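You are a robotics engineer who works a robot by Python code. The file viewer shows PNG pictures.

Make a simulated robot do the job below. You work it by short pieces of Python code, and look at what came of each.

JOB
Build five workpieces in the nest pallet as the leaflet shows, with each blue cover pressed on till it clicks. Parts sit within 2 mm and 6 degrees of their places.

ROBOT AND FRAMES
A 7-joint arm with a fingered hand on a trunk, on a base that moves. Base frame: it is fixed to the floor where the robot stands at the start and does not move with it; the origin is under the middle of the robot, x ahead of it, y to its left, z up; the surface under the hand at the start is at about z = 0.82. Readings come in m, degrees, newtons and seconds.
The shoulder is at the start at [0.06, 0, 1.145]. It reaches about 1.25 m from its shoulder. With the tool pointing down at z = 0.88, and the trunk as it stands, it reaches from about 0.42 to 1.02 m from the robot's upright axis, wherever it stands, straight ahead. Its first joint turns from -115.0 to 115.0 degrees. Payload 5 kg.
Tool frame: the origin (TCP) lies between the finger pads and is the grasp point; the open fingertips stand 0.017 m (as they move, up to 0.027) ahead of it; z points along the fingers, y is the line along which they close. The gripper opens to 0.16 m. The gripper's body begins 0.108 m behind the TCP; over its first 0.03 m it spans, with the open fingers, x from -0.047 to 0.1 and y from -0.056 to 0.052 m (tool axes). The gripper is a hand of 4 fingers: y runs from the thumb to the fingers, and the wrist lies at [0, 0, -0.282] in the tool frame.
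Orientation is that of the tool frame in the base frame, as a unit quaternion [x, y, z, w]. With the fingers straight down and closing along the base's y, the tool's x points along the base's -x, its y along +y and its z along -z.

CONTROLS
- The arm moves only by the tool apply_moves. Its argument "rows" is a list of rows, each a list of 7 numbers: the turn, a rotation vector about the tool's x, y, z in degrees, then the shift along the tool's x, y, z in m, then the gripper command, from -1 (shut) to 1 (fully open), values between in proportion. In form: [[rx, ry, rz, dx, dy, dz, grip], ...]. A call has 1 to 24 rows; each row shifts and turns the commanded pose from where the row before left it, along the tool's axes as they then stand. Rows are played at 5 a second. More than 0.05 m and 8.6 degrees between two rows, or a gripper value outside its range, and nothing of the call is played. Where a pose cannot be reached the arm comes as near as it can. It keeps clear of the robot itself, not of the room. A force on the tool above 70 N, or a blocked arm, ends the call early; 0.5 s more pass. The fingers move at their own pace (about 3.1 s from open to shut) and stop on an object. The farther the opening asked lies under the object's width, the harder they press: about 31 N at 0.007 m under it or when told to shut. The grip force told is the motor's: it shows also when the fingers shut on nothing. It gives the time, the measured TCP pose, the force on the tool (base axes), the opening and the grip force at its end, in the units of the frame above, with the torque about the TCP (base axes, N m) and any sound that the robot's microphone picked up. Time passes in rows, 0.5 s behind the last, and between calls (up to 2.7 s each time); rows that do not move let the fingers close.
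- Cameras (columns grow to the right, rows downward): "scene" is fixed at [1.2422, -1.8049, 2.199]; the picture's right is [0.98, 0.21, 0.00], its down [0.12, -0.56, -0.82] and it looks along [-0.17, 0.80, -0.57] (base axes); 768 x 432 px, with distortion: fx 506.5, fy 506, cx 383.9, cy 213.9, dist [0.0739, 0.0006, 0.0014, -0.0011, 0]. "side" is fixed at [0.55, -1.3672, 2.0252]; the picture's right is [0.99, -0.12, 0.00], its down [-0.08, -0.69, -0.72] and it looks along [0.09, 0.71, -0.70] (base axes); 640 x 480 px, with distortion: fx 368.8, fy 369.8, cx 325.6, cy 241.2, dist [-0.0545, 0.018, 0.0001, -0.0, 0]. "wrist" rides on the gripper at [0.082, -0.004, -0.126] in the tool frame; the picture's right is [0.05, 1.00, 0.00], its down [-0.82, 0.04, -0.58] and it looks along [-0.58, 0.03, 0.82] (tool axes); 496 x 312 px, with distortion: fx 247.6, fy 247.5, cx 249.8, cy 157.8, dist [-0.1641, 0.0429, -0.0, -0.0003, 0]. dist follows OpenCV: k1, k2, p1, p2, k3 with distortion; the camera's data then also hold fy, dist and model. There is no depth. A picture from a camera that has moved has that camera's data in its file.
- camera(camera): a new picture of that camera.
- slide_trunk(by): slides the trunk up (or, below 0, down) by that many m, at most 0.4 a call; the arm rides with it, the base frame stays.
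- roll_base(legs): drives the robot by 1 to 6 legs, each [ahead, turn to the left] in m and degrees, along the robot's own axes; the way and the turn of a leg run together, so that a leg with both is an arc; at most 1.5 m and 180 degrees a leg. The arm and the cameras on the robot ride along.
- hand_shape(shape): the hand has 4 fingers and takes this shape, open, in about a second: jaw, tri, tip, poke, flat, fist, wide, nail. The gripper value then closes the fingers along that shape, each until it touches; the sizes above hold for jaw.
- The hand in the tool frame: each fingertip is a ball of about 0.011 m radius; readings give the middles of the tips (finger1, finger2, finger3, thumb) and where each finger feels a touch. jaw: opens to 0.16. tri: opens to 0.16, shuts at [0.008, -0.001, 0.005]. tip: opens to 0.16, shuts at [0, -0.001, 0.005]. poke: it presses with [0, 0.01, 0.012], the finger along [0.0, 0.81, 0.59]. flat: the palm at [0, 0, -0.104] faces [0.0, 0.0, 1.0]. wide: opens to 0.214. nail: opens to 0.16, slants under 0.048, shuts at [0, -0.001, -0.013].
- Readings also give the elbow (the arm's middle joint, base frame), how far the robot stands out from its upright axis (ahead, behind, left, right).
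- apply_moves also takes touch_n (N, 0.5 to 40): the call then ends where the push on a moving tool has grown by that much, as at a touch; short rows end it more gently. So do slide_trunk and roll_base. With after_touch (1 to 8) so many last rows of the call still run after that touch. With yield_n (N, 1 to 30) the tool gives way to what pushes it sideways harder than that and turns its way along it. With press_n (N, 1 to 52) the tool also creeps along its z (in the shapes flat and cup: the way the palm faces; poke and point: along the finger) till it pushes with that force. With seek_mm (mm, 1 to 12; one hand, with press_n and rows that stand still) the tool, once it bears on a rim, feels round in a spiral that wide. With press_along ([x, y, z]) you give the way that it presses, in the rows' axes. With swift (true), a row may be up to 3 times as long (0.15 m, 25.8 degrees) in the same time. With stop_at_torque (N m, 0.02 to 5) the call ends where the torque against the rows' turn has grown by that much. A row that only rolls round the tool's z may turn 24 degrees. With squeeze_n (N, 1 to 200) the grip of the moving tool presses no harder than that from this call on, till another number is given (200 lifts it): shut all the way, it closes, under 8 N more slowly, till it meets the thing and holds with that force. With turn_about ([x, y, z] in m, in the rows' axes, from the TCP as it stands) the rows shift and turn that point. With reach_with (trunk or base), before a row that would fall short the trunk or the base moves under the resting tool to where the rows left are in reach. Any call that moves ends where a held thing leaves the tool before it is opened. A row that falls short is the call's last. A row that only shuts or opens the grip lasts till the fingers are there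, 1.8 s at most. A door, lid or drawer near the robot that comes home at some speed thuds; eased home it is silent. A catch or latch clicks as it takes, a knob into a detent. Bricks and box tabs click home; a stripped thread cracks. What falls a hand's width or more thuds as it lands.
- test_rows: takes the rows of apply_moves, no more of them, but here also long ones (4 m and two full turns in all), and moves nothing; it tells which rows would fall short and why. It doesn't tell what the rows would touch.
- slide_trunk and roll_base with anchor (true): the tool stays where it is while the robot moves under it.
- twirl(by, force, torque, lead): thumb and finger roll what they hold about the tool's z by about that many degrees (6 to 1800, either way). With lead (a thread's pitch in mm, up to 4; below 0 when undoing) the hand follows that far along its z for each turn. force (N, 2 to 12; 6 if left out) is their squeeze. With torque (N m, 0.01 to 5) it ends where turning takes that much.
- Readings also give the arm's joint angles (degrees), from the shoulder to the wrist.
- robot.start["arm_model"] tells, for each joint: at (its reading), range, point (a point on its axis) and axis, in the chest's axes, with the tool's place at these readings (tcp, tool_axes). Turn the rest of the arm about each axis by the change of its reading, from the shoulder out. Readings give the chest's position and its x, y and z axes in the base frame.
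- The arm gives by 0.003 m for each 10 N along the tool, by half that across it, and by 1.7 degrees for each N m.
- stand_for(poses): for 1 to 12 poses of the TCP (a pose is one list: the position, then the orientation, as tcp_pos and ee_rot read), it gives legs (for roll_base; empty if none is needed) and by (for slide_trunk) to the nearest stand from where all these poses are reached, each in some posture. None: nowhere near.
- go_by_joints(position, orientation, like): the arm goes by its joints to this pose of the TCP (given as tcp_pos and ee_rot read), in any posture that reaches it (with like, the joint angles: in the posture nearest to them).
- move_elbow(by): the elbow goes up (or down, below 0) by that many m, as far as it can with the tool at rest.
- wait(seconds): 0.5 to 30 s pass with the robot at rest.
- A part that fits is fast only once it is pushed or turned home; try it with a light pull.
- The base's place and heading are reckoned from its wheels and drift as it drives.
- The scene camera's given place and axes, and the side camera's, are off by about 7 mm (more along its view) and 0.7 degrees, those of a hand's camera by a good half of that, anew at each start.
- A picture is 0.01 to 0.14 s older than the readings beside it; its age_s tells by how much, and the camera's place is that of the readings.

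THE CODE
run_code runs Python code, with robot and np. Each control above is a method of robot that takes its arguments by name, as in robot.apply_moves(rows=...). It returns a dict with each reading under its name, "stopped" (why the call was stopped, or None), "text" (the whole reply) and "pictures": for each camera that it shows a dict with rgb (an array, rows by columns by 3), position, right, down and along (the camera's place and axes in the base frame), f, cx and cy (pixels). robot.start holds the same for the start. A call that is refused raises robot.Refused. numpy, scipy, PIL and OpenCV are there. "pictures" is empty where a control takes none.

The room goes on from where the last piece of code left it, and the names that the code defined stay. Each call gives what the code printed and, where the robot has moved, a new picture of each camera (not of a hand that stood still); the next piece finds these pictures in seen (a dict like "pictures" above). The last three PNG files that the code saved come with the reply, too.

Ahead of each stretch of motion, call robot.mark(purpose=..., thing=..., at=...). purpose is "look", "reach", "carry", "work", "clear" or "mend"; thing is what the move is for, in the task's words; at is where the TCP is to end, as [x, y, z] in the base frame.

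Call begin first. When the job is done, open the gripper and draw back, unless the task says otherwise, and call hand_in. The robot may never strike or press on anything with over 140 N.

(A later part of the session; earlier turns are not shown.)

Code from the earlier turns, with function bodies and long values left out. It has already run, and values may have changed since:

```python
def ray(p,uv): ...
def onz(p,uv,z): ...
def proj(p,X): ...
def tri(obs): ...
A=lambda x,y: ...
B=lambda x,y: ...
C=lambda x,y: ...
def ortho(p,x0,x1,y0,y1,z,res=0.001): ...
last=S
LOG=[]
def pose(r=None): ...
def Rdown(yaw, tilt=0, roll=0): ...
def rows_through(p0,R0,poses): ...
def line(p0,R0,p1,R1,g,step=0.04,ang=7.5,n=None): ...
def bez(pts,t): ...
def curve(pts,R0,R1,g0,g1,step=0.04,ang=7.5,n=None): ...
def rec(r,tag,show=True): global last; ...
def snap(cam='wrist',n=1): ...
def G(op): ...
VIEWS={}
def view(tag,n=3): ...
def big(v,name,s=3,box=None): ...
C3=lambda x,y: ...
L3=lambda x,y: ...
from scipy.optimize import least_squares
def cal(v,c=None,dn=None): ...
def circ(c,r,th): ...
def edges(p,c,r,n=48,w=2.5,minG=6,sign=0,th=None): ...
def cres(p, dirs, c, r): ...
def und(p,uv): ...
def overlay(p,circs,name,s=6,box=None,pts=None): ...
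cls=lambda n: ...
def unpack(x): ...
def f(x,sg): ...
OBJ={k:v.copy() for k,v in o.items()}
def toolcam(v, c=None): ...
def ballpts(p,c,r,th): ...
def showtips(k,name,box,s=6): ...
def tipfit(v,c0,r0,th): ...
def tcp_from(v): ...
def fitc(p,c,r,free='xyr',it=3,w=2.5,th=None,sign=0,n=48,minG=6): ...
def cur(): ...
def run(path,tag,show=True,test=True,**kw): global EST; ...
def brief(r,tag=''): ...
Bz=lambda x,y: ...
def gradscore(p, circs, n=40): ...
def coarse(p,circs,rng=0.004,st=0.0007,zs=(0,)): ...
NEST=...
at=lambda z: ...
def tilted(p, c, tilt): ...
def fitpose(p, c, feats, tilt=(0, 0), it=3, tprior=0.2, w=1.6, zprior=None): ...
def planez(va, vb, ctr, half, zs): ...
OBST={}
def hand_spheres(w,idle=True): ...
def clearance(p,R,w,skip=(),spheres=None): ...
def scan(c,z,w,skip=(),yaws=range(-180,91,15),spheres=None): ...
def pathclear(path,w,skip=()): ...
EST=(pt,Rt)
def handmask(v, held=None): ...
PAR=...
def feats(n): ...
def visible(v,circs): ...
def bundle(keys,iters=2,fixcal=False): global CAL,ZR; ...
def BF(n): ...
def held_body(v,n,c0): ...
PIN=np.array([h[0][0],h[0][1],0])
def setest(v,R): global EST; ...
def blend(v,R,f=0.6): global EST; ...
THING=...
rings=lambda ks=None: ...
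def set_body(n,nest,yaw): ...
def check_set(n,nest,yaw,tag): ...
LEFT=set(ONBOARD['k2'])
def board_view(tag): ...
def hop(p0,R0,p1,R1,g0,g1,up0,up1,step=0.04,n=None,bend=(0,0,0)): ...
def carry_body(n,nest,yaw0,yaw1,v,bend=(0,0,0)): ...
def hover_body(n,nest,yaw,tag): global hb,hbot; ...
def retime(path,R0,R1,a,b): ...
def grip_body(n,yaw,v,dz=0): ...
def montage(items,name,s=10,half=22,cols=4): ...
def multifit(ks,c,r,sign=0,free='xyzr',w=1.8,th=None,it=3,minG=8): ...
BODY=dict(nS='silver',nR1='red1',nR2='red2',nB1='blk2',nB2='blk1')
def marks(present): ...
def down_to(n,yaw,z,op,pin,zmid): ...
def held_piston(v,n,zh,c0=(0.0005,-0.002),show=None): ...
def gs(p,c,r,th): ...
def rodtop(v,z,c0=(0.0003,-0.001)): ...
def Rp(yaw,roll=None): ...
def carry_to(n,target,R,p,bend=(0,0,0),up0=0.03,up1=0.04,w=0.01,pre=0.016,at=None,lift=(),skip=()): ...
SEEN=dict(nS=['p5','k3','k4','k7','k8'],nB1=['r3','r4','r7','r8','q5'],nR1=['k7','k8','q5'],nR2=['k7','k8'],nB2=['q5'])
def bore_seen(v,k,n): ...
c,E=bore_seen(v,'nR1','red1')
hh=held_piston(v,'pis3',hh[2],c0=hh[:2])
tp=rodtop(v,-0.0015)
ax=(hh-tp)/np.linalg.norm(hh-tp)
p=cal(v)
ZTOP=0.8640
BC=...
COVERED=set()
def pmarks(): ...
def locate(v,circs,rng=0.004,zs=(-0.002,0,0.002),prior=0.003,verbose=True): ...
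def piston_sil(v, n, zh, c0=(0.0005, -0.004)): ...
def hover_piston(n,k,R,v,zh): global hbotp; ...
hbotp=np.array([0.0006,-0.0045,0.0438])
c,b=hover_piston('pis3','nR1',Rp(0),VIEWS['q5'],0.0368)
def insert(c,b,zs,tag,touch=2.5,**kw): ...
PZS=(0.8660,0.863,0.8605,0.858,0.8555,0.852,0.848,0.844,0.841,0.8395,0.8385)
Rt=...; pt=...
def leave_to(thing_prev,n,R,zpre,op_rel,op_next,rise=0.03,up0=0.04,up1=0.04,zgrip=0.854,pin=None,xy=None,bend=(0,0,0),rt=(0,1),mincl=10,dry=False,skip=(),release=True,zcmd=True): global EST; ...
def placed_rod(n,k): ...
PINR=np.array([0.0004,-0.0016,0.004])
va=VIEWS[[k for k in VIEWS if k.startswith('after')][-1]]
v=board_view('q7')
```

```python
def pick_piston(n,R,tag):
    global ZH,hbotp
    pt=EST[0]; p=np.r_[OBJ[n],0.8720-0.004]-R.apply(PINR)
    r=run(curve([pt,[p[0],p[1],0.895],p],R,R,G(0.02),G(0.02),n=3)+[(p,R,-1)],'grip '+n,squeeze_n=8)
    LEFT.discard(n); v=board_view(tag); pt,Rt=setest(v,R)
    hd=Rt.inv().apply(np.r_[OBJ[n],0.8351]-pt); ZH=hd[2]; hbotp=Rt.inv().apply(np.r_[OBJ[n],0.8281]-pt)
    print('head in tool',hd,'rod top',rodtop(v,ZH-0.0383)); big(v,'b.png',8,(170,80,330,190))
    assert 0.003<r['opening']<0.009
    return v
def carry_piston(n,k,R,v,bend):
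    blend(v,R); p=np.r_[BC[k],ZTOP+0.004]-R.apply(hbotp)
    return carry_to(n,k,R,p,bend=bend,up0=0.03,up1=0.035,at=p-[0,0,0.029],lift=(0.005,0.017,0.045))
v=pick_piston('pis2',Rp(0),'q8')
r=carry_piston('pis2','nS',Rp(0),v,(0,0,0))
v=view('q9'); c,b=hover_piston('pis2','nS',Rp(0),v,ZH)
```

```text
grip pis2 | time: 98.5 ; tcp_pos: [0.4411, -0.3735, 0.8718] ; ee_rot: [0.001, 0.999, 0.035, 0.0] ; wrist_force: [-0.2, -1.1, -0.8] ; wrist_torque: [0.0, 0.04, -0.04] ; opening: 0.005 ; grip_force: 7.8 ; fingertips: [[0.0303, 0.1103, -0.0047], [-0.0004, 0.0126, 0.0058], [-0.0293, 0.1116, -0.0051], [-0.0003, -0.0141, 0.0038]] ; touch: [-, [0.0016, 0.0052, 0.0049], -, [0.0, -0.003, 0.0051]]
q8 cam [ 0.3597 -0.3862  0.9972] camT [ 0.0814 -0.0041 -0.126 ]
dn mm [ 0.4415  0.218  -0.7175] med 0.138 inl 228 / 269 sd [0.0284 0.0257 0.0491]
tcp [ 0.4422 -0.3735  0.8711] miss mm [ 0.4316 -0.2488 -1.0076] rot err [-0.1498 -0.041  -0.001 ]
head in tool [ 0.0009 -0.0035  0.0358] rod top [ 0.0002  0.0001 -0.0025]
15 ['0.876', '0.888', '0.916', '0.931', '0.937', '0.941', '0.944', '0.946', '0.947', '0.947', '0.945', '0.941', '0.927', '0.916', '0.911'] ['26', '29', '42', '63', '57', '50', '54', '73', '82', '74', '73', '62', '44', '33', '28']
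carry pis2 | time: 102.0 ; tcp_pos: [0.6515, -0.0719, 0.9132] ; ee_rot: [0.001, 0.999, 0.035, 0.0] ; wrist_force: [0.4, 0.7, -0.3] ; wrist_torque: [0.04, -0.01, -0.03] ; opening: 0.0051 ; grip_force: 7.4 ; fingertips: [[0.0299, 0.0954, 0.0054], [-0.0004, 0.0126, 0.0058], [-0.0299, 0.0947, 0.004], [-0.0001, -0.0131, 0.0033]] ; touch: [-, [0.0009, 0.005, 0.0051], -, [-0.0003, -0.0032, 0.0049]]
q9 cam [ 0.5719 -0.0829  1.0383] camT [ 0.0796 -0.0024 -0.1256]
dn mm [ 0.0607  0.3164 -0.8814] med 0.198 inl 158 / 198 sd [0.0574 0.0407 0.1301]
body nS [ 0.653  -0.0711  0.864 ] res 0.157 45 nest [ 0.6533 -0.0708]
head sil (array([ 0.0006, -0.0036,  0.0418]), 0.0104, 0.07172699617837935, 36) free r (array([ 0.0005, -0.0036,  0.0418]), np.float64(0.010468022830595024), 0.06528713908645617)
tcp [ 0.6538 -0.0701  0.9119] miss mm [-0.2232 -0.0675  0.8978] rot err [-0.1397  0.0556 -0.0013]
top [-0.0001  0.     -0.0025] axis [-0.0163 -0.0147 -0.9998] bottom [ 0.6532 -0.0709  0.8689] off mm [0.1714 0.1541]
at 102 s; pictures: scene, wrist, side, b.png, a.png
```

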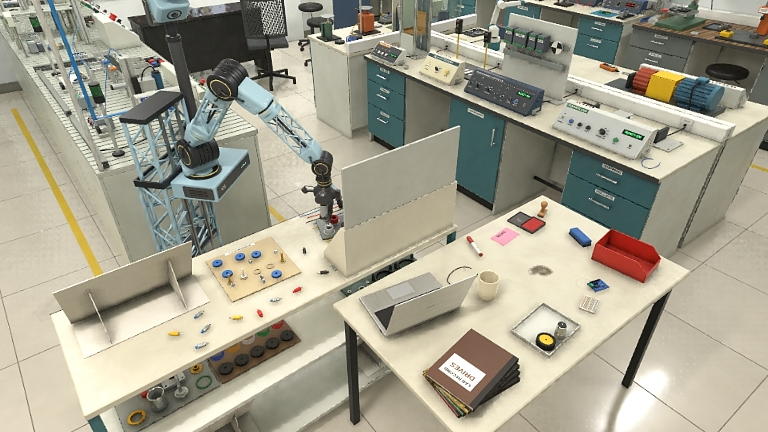

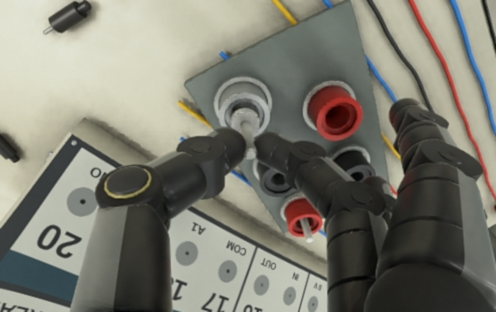

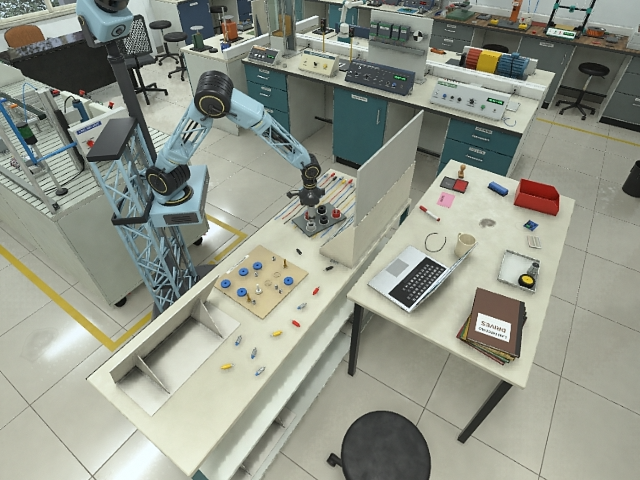

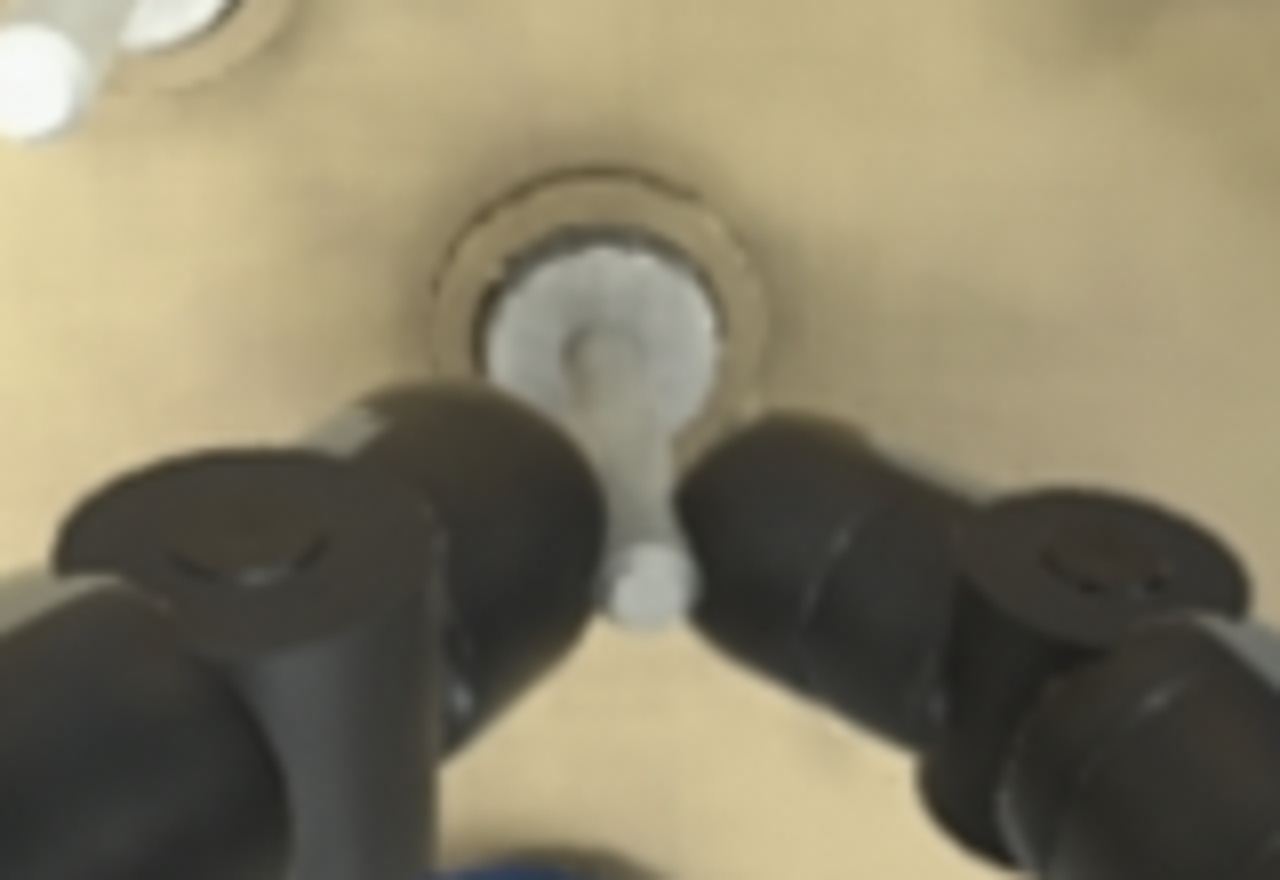

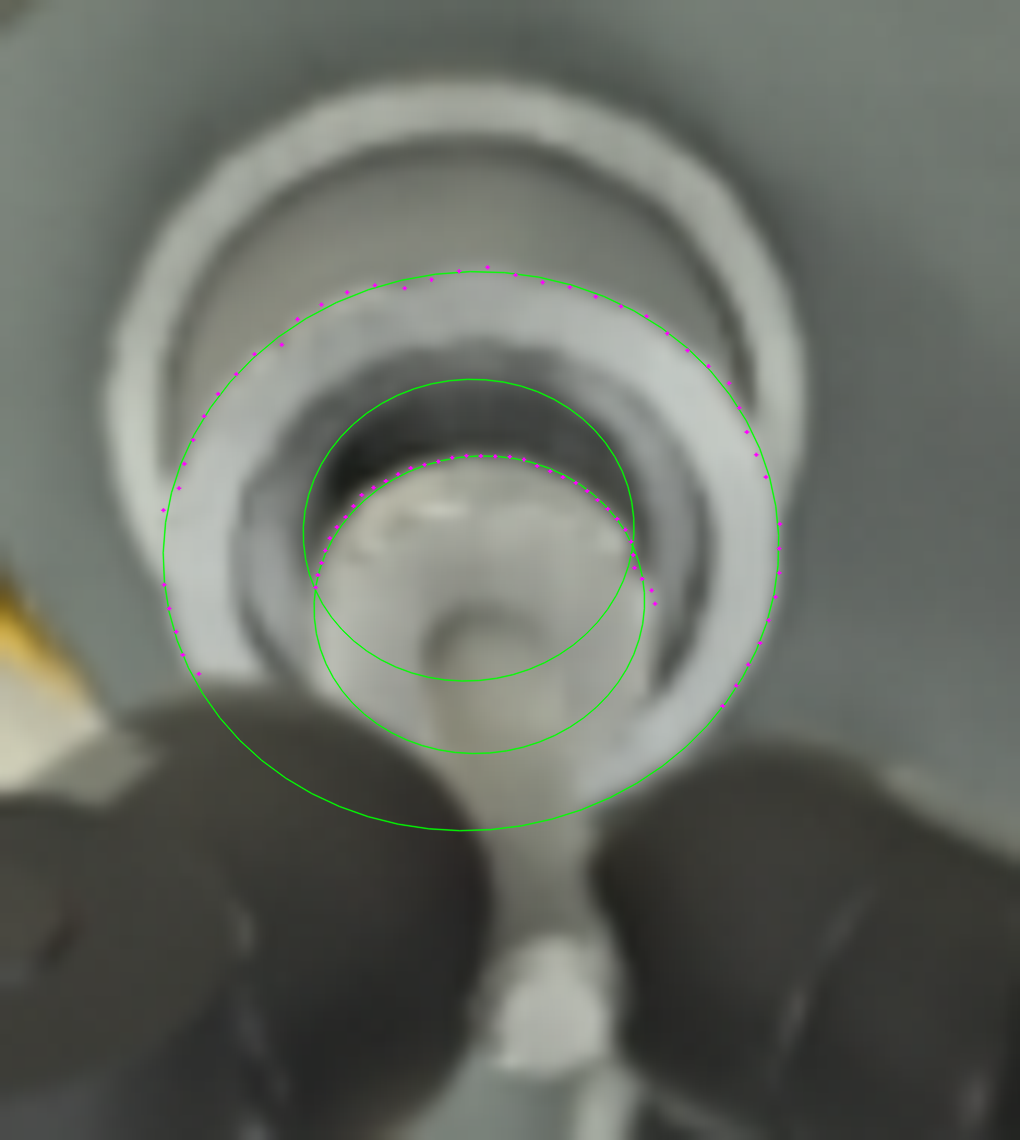

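```python
PZS=(0.8660,0.863,0.8605,0.858,0.8555,0.852,0.848,0.844,0.841,0.8395)
def insert_piston(n,R,tag):
    r=insert(c,b,PZS,'insert '+n)
    v=view(tag); locate(v,visible(v,pmarks())); pt,Rt=setest(v,R); bz=pt+Rt.apply(hbotp); print('bottom',bz,'top',rodtop(v,ZH-0.0383)); big(v,'b.png',8,(170,70,330,190))
    return v,bz
v,bz=insert_piston('pis2',Rp(0),'q10')
```

```text
insert pis2 | time: 104.4 ; tcp_pos: [0.6516, -0.0712, 0.8838] ; ee_rot: [0.0, 0.999, 0.035, 0.0] ; wrist_force: [0.6, 0.8, -0.6] ; wrist_torque: [0.02, 0.0, 0.01] ; opening: 0.0051 ; grip_force: 7.8 ; fingertips: [[0.0299, 0.0954, 0.0054], [-0.0004, 0.0126, 0.0058], [-0.0299, 0.0947, 0.004], [-0.0001, -0.0131, 0.0033]] ; touch: [-, [0.0008, 0.0061, 0.0052], -, [-0.0002, -0.0032, 0.0048]]
q10 cam [ 0.5709 -0.0831  1.0089] camT [ 0.0807 -0.0031 -0.1256]
dn mm [ 0.1403 -0.266   0.6202] med 0.189 inl 159 / 188 sd [0.0642 0.0429 0.0898]
tcp [ 0.6531 -0.0708  0.8841] miss mm [-0.5832 -0.5564  1.6189] rot err [-0.1795 -0.0313  0.1099]
bottom [ 0.6525 -0.0717  0.8411] top [ 0.0011  0.0003 -0.0025]
at 104 s; pictures: scene, wrist, side, b.png
```

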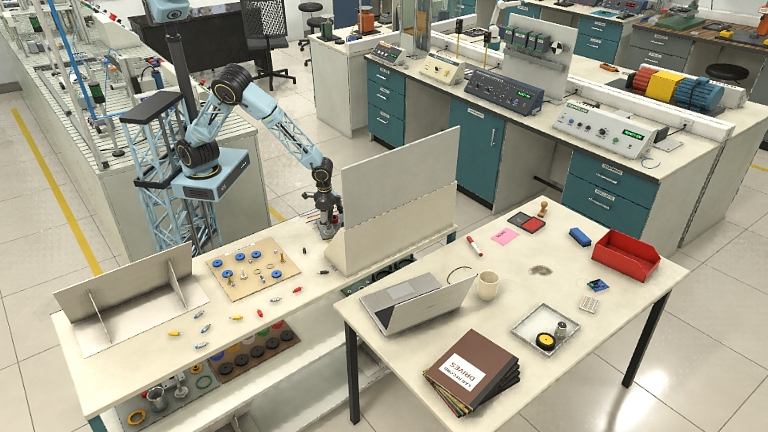

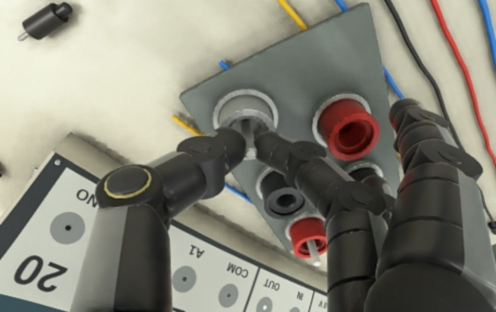

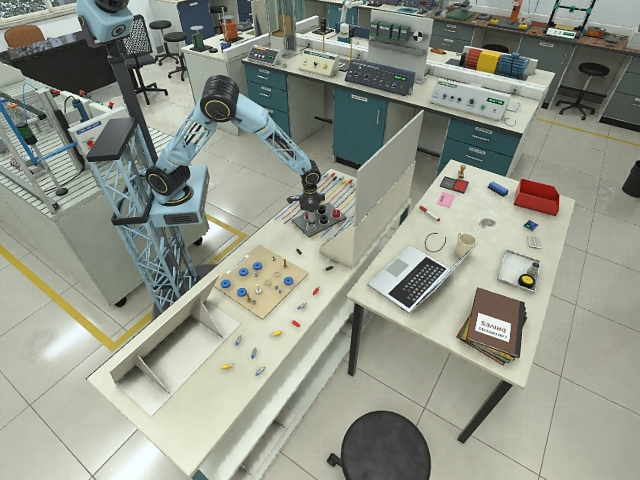

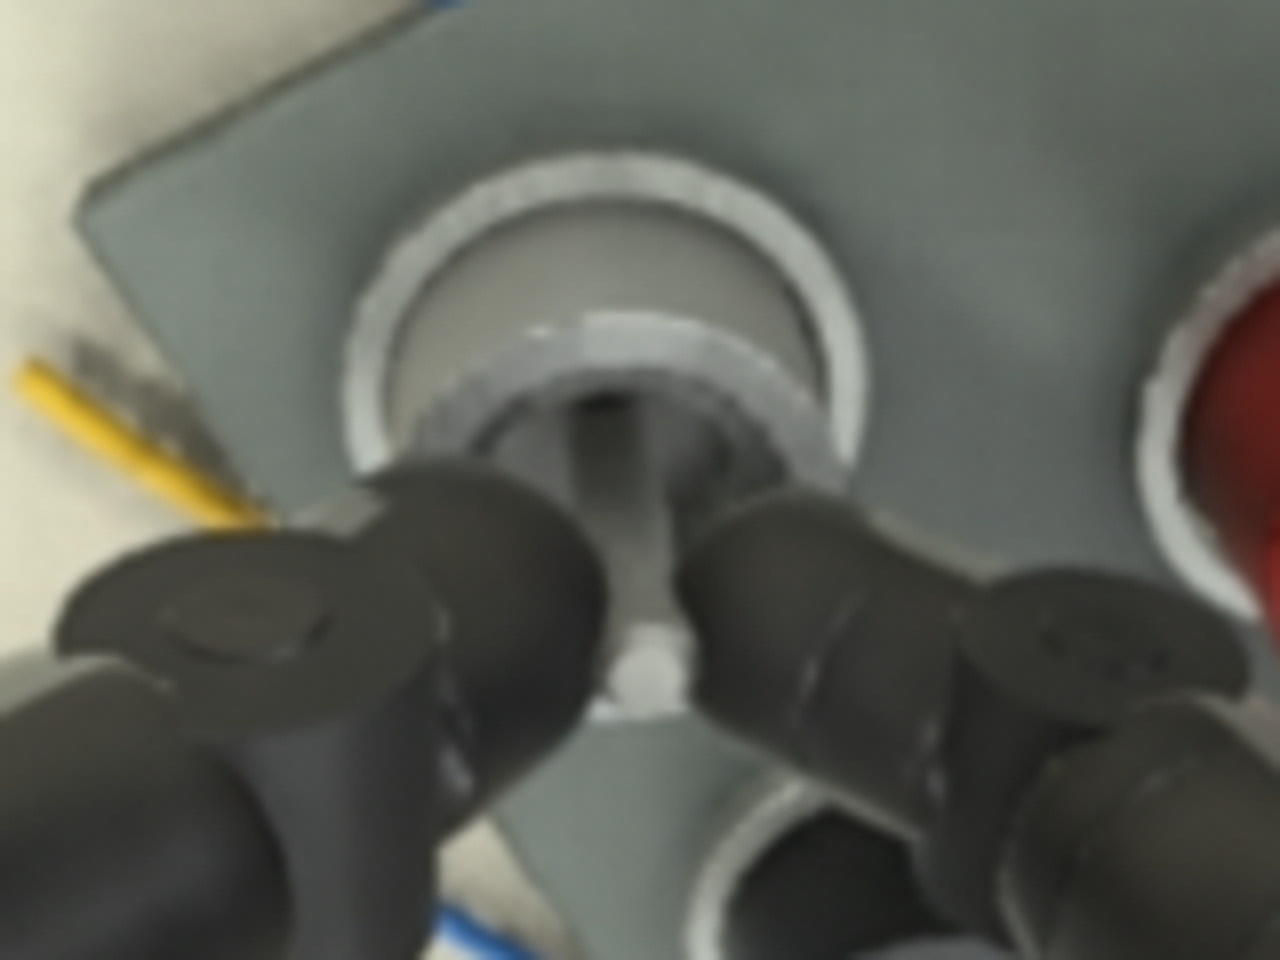

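```python
def after_check(k,name='c.png'):
    va=VIEWS[[q for q in VIEWS if q.startswith('after')][-1]]; locate(va,visible(va,pmarks()))
    print('rod top',k,fitc(cal(va),[*BC[k],0.8845],0.0036,free='xy',w=2,n=24,minG=4)[:4],BC[k]); big(va,name,6,(170,70,330,190)); return va
placed_rod('pis2','nS'); blend(v,Rp(0)); PINR=np.array([0.0004,-0.0010,0.004])
r=leave_to('silver piston','pis1',Rp(0),0.901,0.018,0.020,zgrip=0.872,pin=PINR)
after_check('nS')
v=board_view('q11'); setest(v,Rp(0))
v=pick_piston('pis1',Rp(0),'q12')
r=carry_piston('pis1','nR2',Rp(0),v,(-0.03,0.02,0))
v=view('q13'); c,b=hover_piston('pis1','nR2',Rp(0),v,ZH)
```

```text
11 ['33', '49', '52', '73', '59', '45', '51', '62', '58', '33', '19']
after42 cam [ 0.5707 -0.0834  1.0406] camT [ 0.0804 -0.0039 -0.127 ]
above pis1 | time: 109.1 ; tcp_pos: [0.3993, -0.4136, 0.9043] ; ee_rot: [-0.001, 0.999, 0.038, 0.001] ; wrist_force: [0.6, 0.8, 0.0] ; wrist_torque: [-0.01, 0.02, 0.01] ; opening: 0.0189 ; grip_force: 0.0 ; fingertips: [[0.0299, 0.1221, -0.0131], [0.0001, 0.0197, 0.0053], [-0.0303, 0.1242, -0.0147], [-0.0007, -0.0218, 0.0039]]
dn mm [ 0.2797  0.019  -0.797 ] med 0.221 inl 212 / 269 sd [0.0688 0.0423 0.1463]
rod top nS (array([ 0.6523, -0.071 ,  0.8845]), 0.0036, 0.4294429805927432, 21) [ 0.6532 -0.071 ]
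q11 cam [ 0.318  -0.4268  1.0301] camT [ 0.0811 -0.0034 -0.1266]
dn mm [ 0.3829 -0.109  -0.889 ] med 0.188 inl 401 / 510 sd [0.0335 0.0301 0.0573]
tcp [ 0.4008 -0.4134  0.9041] miss mm [-2.4156  1.0503 -0.9264] rot err [ 0.2527 -0.1943  0.1017]
grip pis1 | time: 111.5 ; tcp_pos: [0.4022, -0.4155, 0.8723] ; ee_rot: [0.0, 0.999, 0.037, 0.0] ; wrist_force: [-0.2, 0.8, -0.6] ; wrist_torque: [-0.02, 0.03, 0.0] ; opening: 0.0038 ; grip_force: 8.2 ; fingertips: [[0.0303, 0.1107, -0.0035], [0.0001, 0.0117, 0.0055], [-0.0301, 0.1101, -0.0044], [-0.0001, -0.0137, 0.0037]] ; touch: [-, [0.0012, 0.0035, 0.0062], -, [0.0005, -0.0039, 0.0056]]
q12 cam [ 0.3216 -0.4283  0.9986] camT [ 0.0806 -0.0034 -0.1269]
dn mm [ 0.1333  0.0295 -1.0768] med 0.274 inl 239 / 343 sd [0.0331 0.036  0.0579]
tcp [ 0.4039 -0.4151  0.8723] miss mm [ 0.72   -0.6084  0.213 ] rot err [ 0.1907 -0.0842 -0.0113]
head in tool [ 0.0012 -0.0028  0.0371] rod top [ 0.0001 -0.0001 -0.0012]
18 ['0.877', '0.889', '0.917', '0.933', '0.939', '0.944', '0.947', '0.949', '0.951', '0.952', '0.952', '0.952', '0.951', '0.949', '0.944', '0.928', '0.917', '0.912'] ['25', '29', '42', '75', '80', '80', '68', '65', '77', '101', '90', '87', '75', '56', '50', '45', '34', '29']
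carry pis1 | time: 115.7 ; tcp_pos: [0.655, 0.0075, 0.9142] ; ee_rot: [0.0, 0.999, 0.037, 0.0] ; wrist_force: [0.0, -0.1, 0.3] ; wrist_torque: [0.01, -0.02, 0.04] ; opening: 0.0039 ; grip_force: 8.4 ; fingertips: [[0.0292, 0.1, 0.0031], [0.0001, 0.0117, 0.0055], [-0.0294, 0.0938, 0.0044], [-0.0001, -0.0137, 0.0037]] ; touch: [-, [0.0014, 0.0042, 0.0063], -, [0.0007, -0.0039, 0.0049]]
q13 cam [ 0.5727 -0.0058  1.0392] camT [ 0.0823 -0.004  -0.1256]
dn mm [ 1.3479 -0.7874  0.0821] med 0.248 inl 200 / 257 sd [0.0649 0.0402 0.1346]
body nR2 [0.6527 0.0074 0.864 ] res 0.232 47 nest [0.6528 0.0072]
head sil (array([ 0.0013, -0.0037,  0.0431]), 0.0104, 0.08339487003839871, 36) free r (array([ 0.0009, -0.0037,  0.0431]), np.float64(0.010721660387922957), 0.07030749942057188)
tcp [0.6561 0.0067 0.914 ] miss mm [ 2.1544 -0.4686  1.8089] rot err [ 0.1714 -0.0506  0.085 ]
top [ 0.0003  0.0001 -0.0012] axis [-0.0174 -0.0135 -0.9998] bottom [0.6551 0.0061 0.8698] off mm [ 2.4077 -1.3528]
at 116 s; pictures: scene, wrist, side, c.png, b.png, a.png
```

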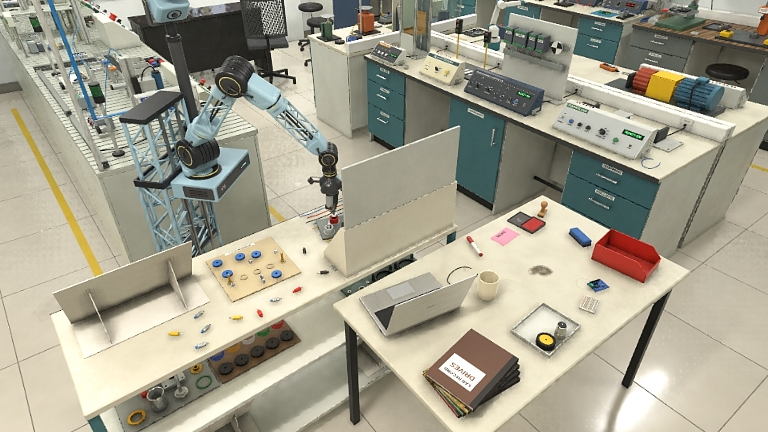

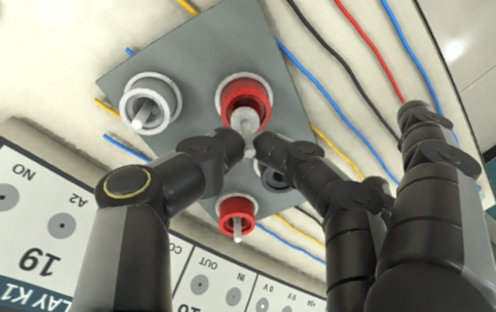

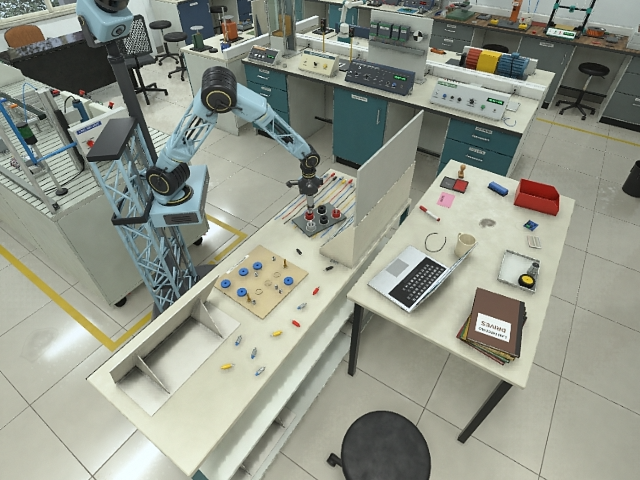

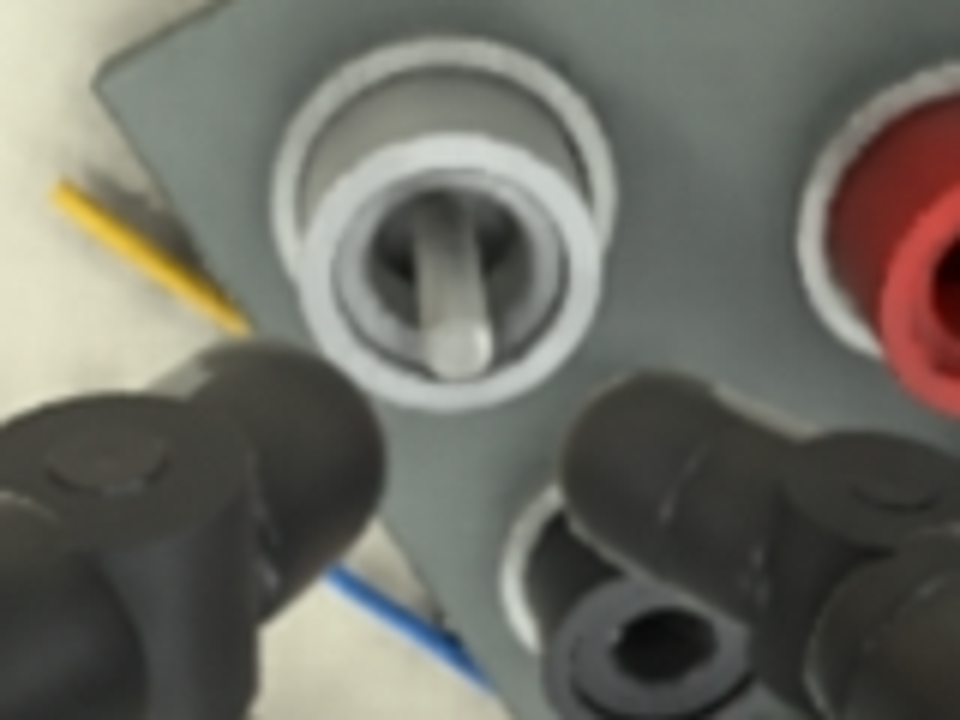

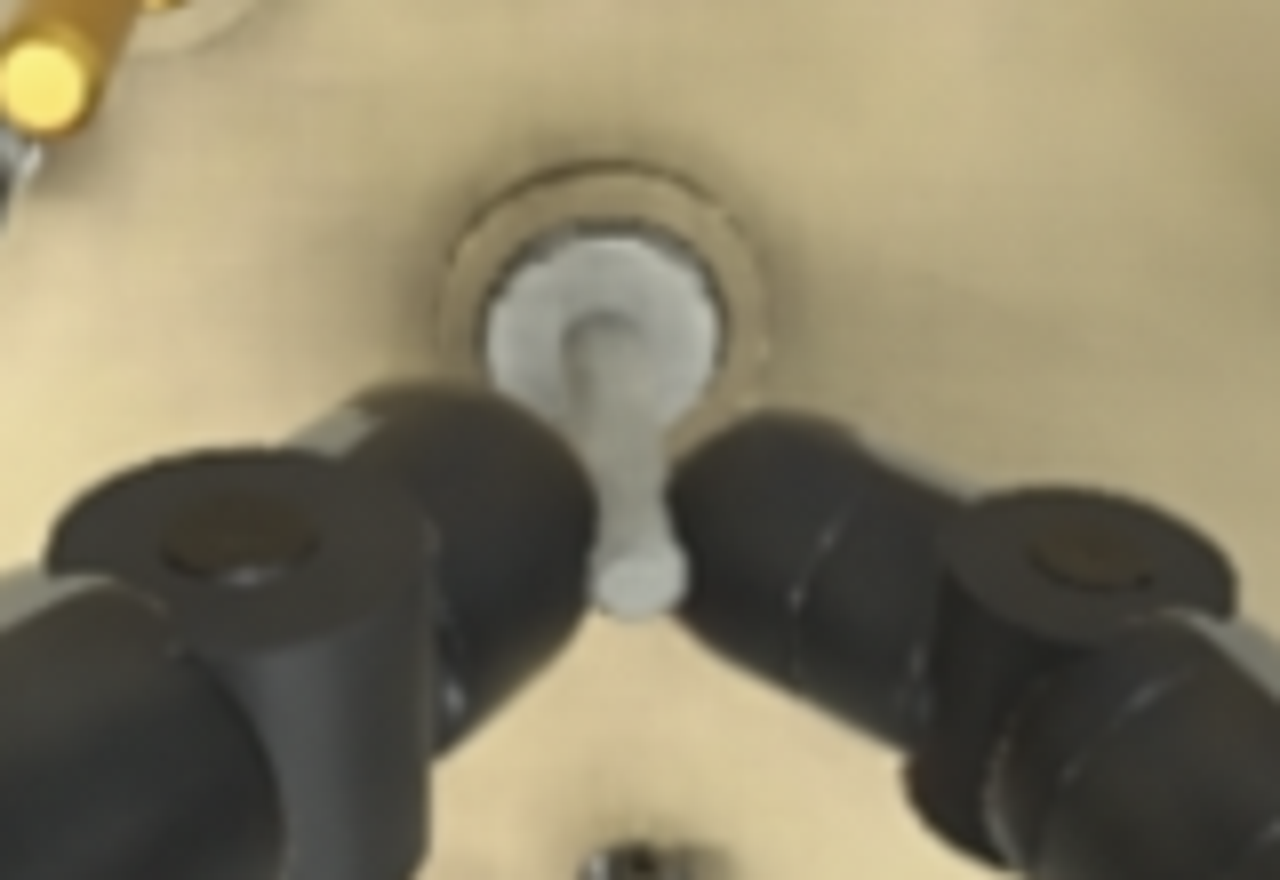

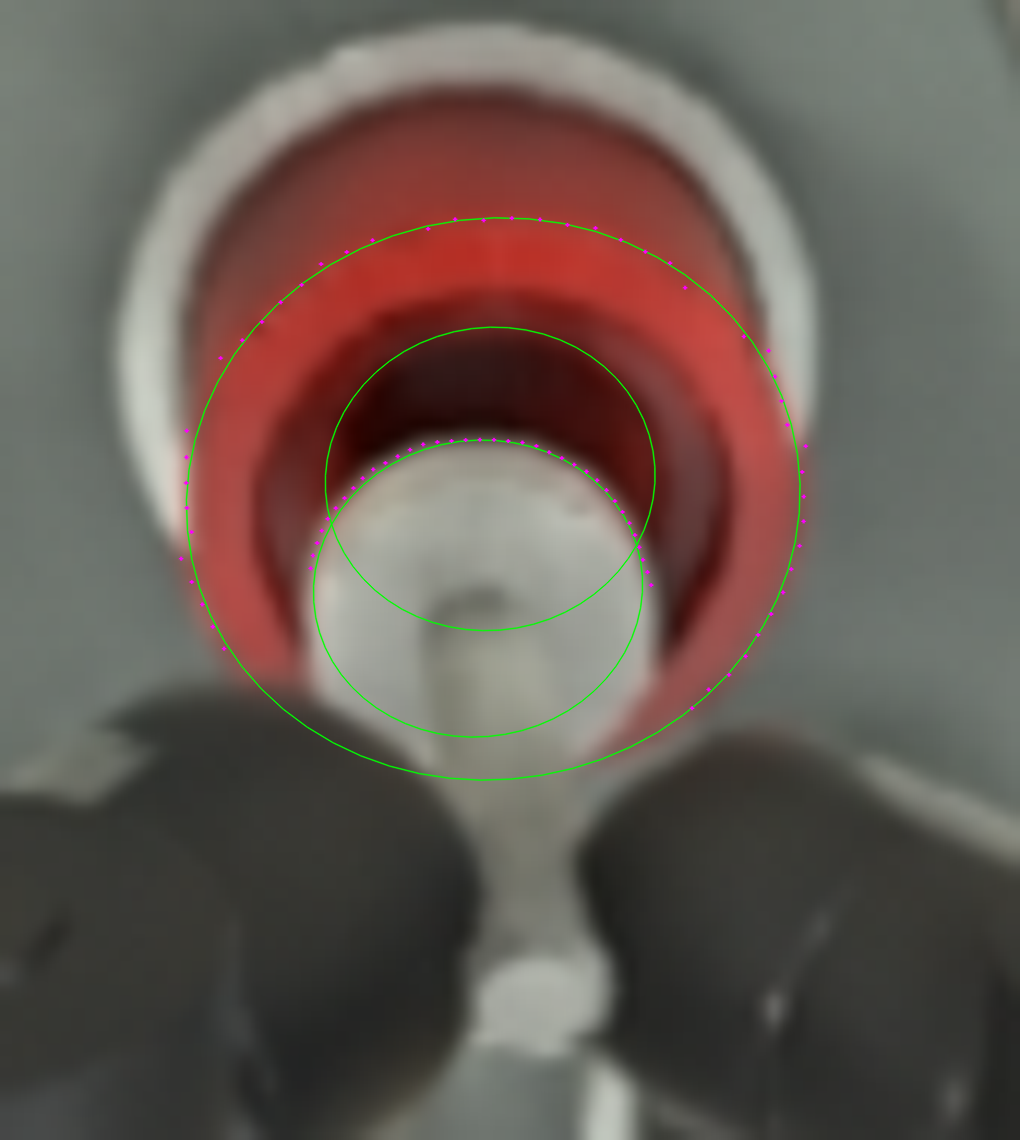

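```python
r=insert(c,b,(0.8665,0.8635),'line up pis1')
v=view('q14'); c,b=hover_piston('pis1','nR2',Rp(0),v,ZH)
PZS=(0.8605,0.858,0.8555,0.852,0.848,0.844,0.841,0.8392)
if np.linalg.norm(b[:2]-c)<0.0015: v,bz=insert_piston('pis1',Rp(0),'q15')
```

```text
line up pis1 | time: 116.6 ; tcp_pos: [0.6516, 0.0073, 0.9074] ; ee_rot: [0.0, 0.999, 0.037, 0.0] ; wrist_force: [0.4, 0.4, -0.8] ; wrist_torque: [-0.04, 0.02, 0.0] ; opening: 0.0039 ; grip_force: 8.3 ; fingertips: [[0.0292, 0.1, 0.0031], [0.0001, 0.0117, 0.0055], [-0.0294, 0.0938, 0.0044], [-0.0001, -0.0137, 0.0037]] ; touch: [-, [0.0003, 0.0043, 0.0061], -, [0.0, -0.0041, 0.0051]]
q14 cam [ 0.5701 -0.0055  1.0323] camT [ 0.0815 -0.0035 -0.1255]
dn mm [1.2018 0.8603 0.2012] med 0.21 inl 187 / 253 sd [0.0556 0.0328 0.0988]
body nR2 [0.6527 0.0073 0.864 ] res 0.139 36 nest [0.6528 0.0072]
head sil (array([ 0.0012, -0.0038,  0.0431]), 0.0104, 0.13780906642740898, 36) free r (array([ 0.0009, -0.0038,  0.0431]), np.float64(0.010678192931147261), 0.10295537312801277)
tcp [0.6536 0.0086 0.9073] miss mm [-0.1668  0.5118 -0.4245] rot err [ 0.1758 -0.1224  0.0203]
top [ 0.0002  0.0003 -0.0012] axis [-0.0168 -0.0198 -0.9997] bottom [0.6526 0.0079 0.8631] off mm [-0.0581  0.544 ]
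insert pis1 | time: 118.6 ; tcp_pos: [0.6538, 0.007, 0.8838] ; ee_rot: [0.0, 0.999, 0.037, 0.0] ; wrist_force: [0.1, -0.3, 0.2] ; wrist_torque: [-0.04, -0.02, -0.02] ; opening: 0.0039 ; grip_force: 7.8 ; fingertips: [[0.0292, 0.1, 0.0031], [0.0001, 0.0117, 0.0055], [-0.0294, 0.0938, 0.0044], [-0.0001, -0.0137, 0.0037]] ; touch: [-, [0.0015, 0.0042, 0.006], -, [-0.0006, -0.0037, 0.004]]
q15 cam [ 0.5723 -0.0063  1.0091] camT [ 0.0815 -0.004  -0.1259]
dn mm [0.4089 0.5627 0.6859] med 0.181 inl 200 / 249 sd [0.0486 0.0297 0.0754]
tcp [0.6548 0.0074 0.8845] miss mm [ 1.2194 -0.5979  1.0655] rot err [ 0.1967 -0.0566 -0.0426]
bottom [0.6539 0.0068 0.8403] top [ 0.0002  0.     -0.0012]
at 119 s; pictures: scene, wrist, side, a.png, b.png
```

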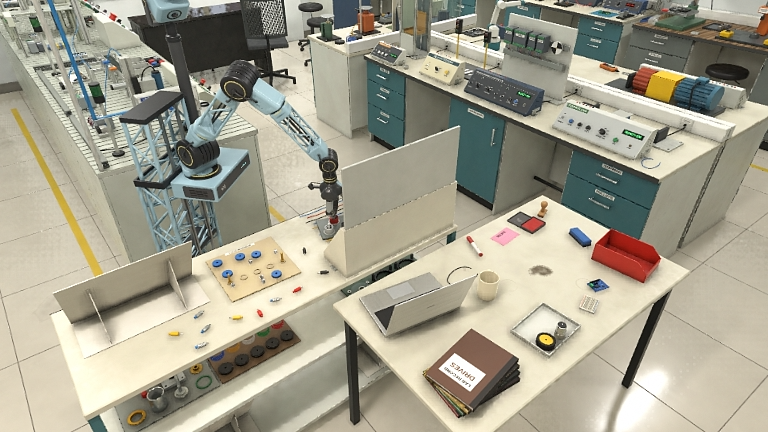

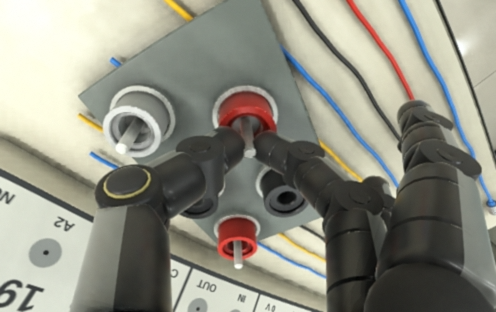

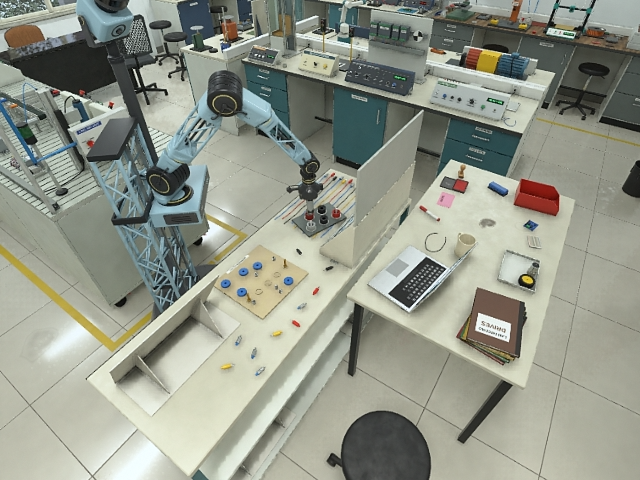

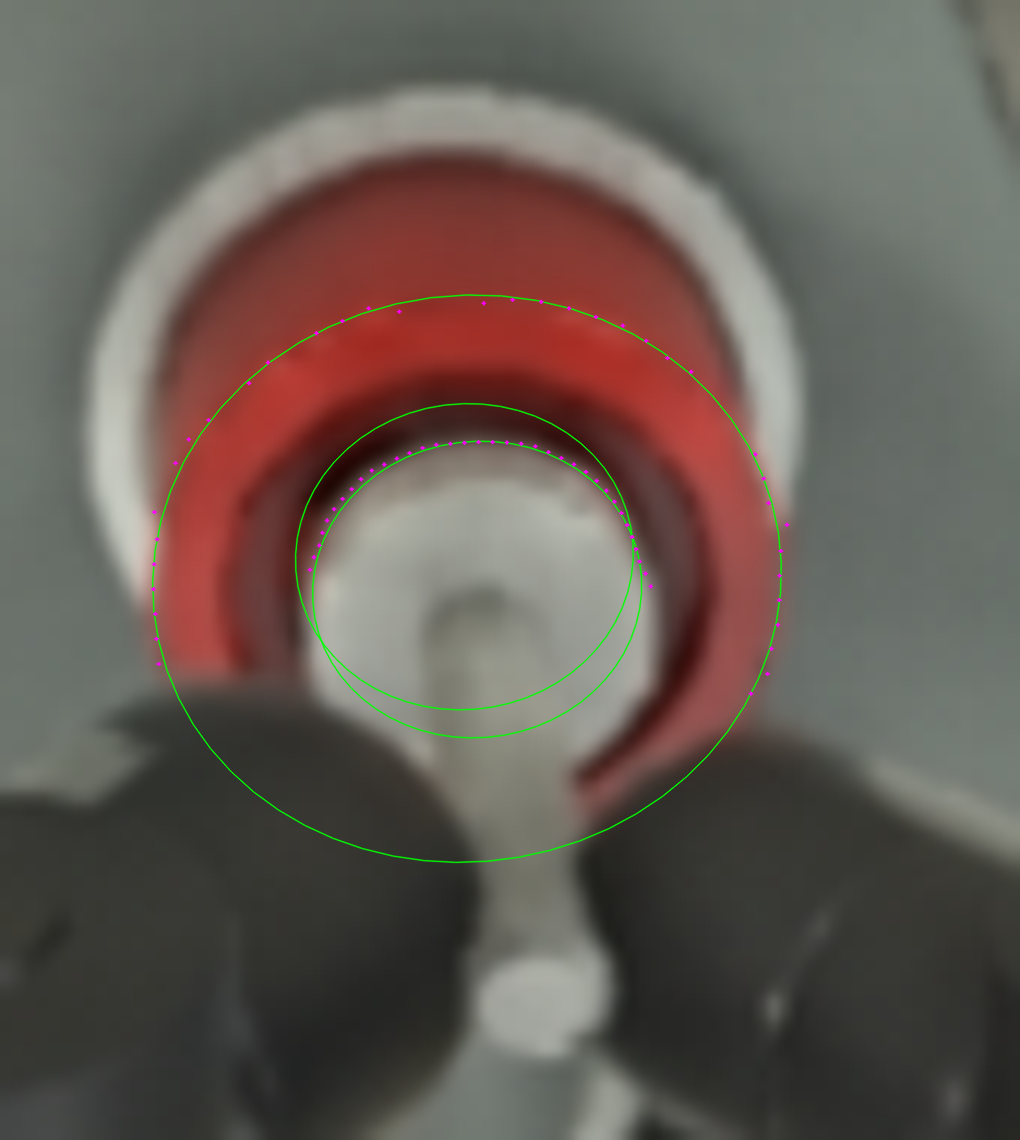

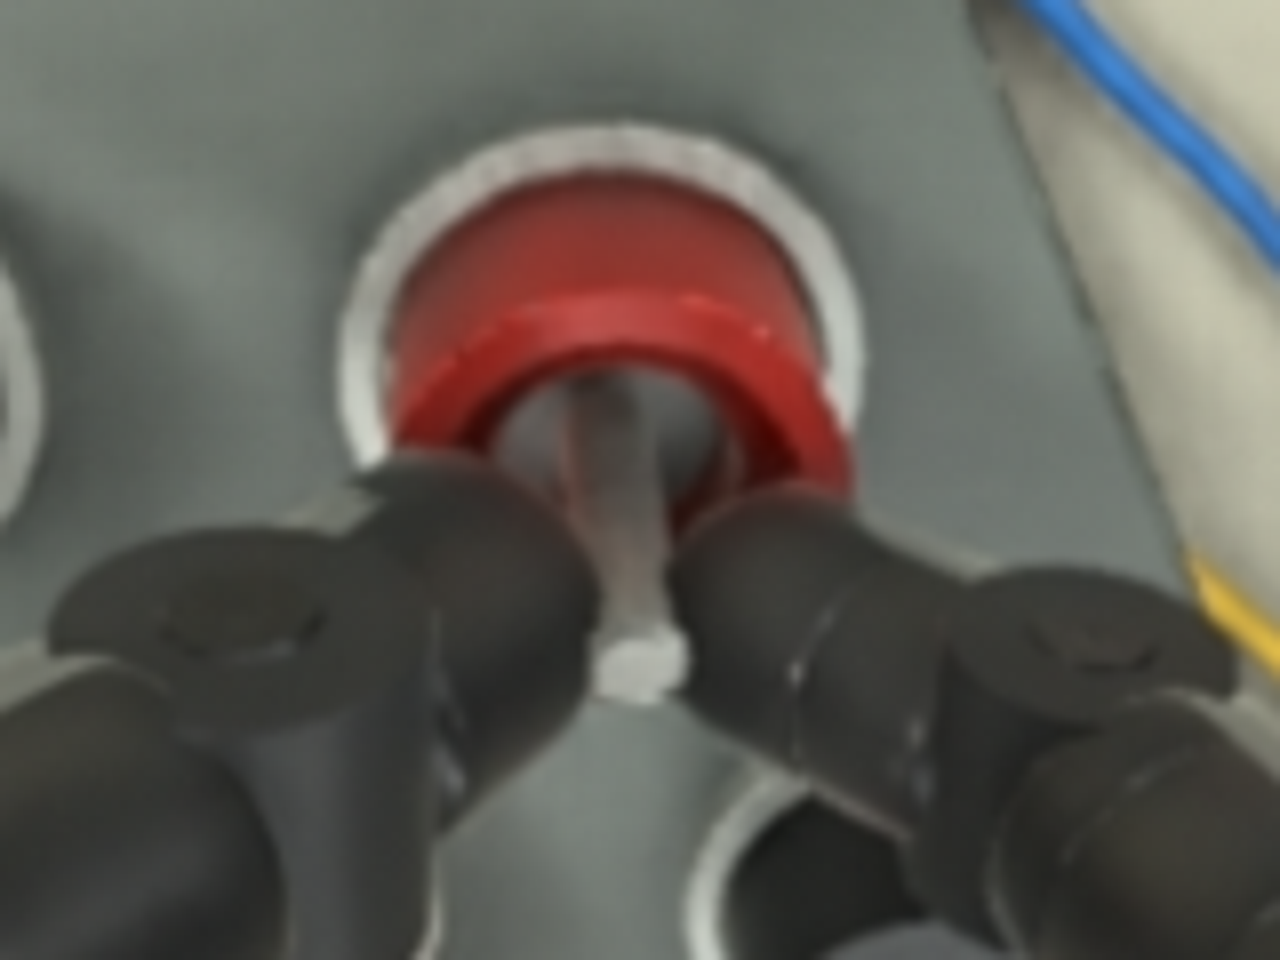

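```python
placed_rod('pis1','nR2'); blend(v,Rp(0)); PINR=np.array([0.0003,-0.0007,0.004])
r=leave_to('silver piston','br2',Rp(0),0.901,0.018,0.020,zgrip=0.872,pin=PINR)
after_check('nR2')
def marks(present):
    L=[([*OBJ[n],PAR[z]],PAR[r],s) for n in present if n in OBJ for z,r,s,w in feats(n) if n[:2] not in('pi','br')]
    L+=[([*OBJ[n],0.8351],0.01054,-1) for n in present if n.startswith('pis')]
    return L
v=board_view('q16'); setest(v,Rp(0))
p=cal(v); overlay(p,[([*OBJ['br2'],0.8351],0.0076),([*OBJ['br2'],0.8734],0.0035)],'a.png',12,(205,70,290,165))
print(fitc(p,[*OBJ['br2'],0.8734],0.0036,free='xy',w=1.5,n=24,minG=4)[:4],OBJ['br2'])
```

```text
9 ['33', '39', '45', '60', '58', '72', '54', '32', '20']
after48 cam [ 0.5715 -0.0047  1.0399] camT [ 0.0824 -0.0025 -0.1268]
above br2 | time: 123.7 ; tcp_pos: [0.5165, -0.2952, 0.907] ; ee_rot: [0.0, 0.999, 0.037, 0.0] ; wrist_force: [-0.1, -0.1, -0.9] ; wrist_torque: [0.01, 0.01, 0.0] ; opening: 0.0206 ; grip_force: 0.1 ; fingertips: [[0.0298, 0.1256, -0.0147], [-0.0007, 0.0204, 0.006], [-0.0301, 0.125, -0.0147], [-0.0002, -0.023, 0.004]]
dn mm [ 0.3371 -0.487  -0.6269] med 0.203 inl 220 / 298 sd [0.0565 0.0328 0.1098]
rod top nR2 (array([0.6528, 0.0069, 0.8845]), 0.0036, 0.5533993326730424, 20) [0.6528 0.0069]
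q16 cam [ 0.4357 -0.3083  1.0318] camT [ 0.0808 -0.0038 -0.1254]
dn mm [ 0.2683  0.4108 -0.4346] med 0.126 inl 100 / 119 sd [0.2608 0.2122 0.5426]
tcp [ 0.518  -0.2945  0.9061] miss mm [-0.4789 -1.7924  1.0134] rot err [ 0.3313 -0.0177 -0.0617]
(array([ 0.5197, -0.2931,  0.8734]), 0.0036, 0.47415732971242924, 24) [ 0.5182 -0.2931]
at 124 s; pictures: scene, wrist, side, c.png, a.png
```

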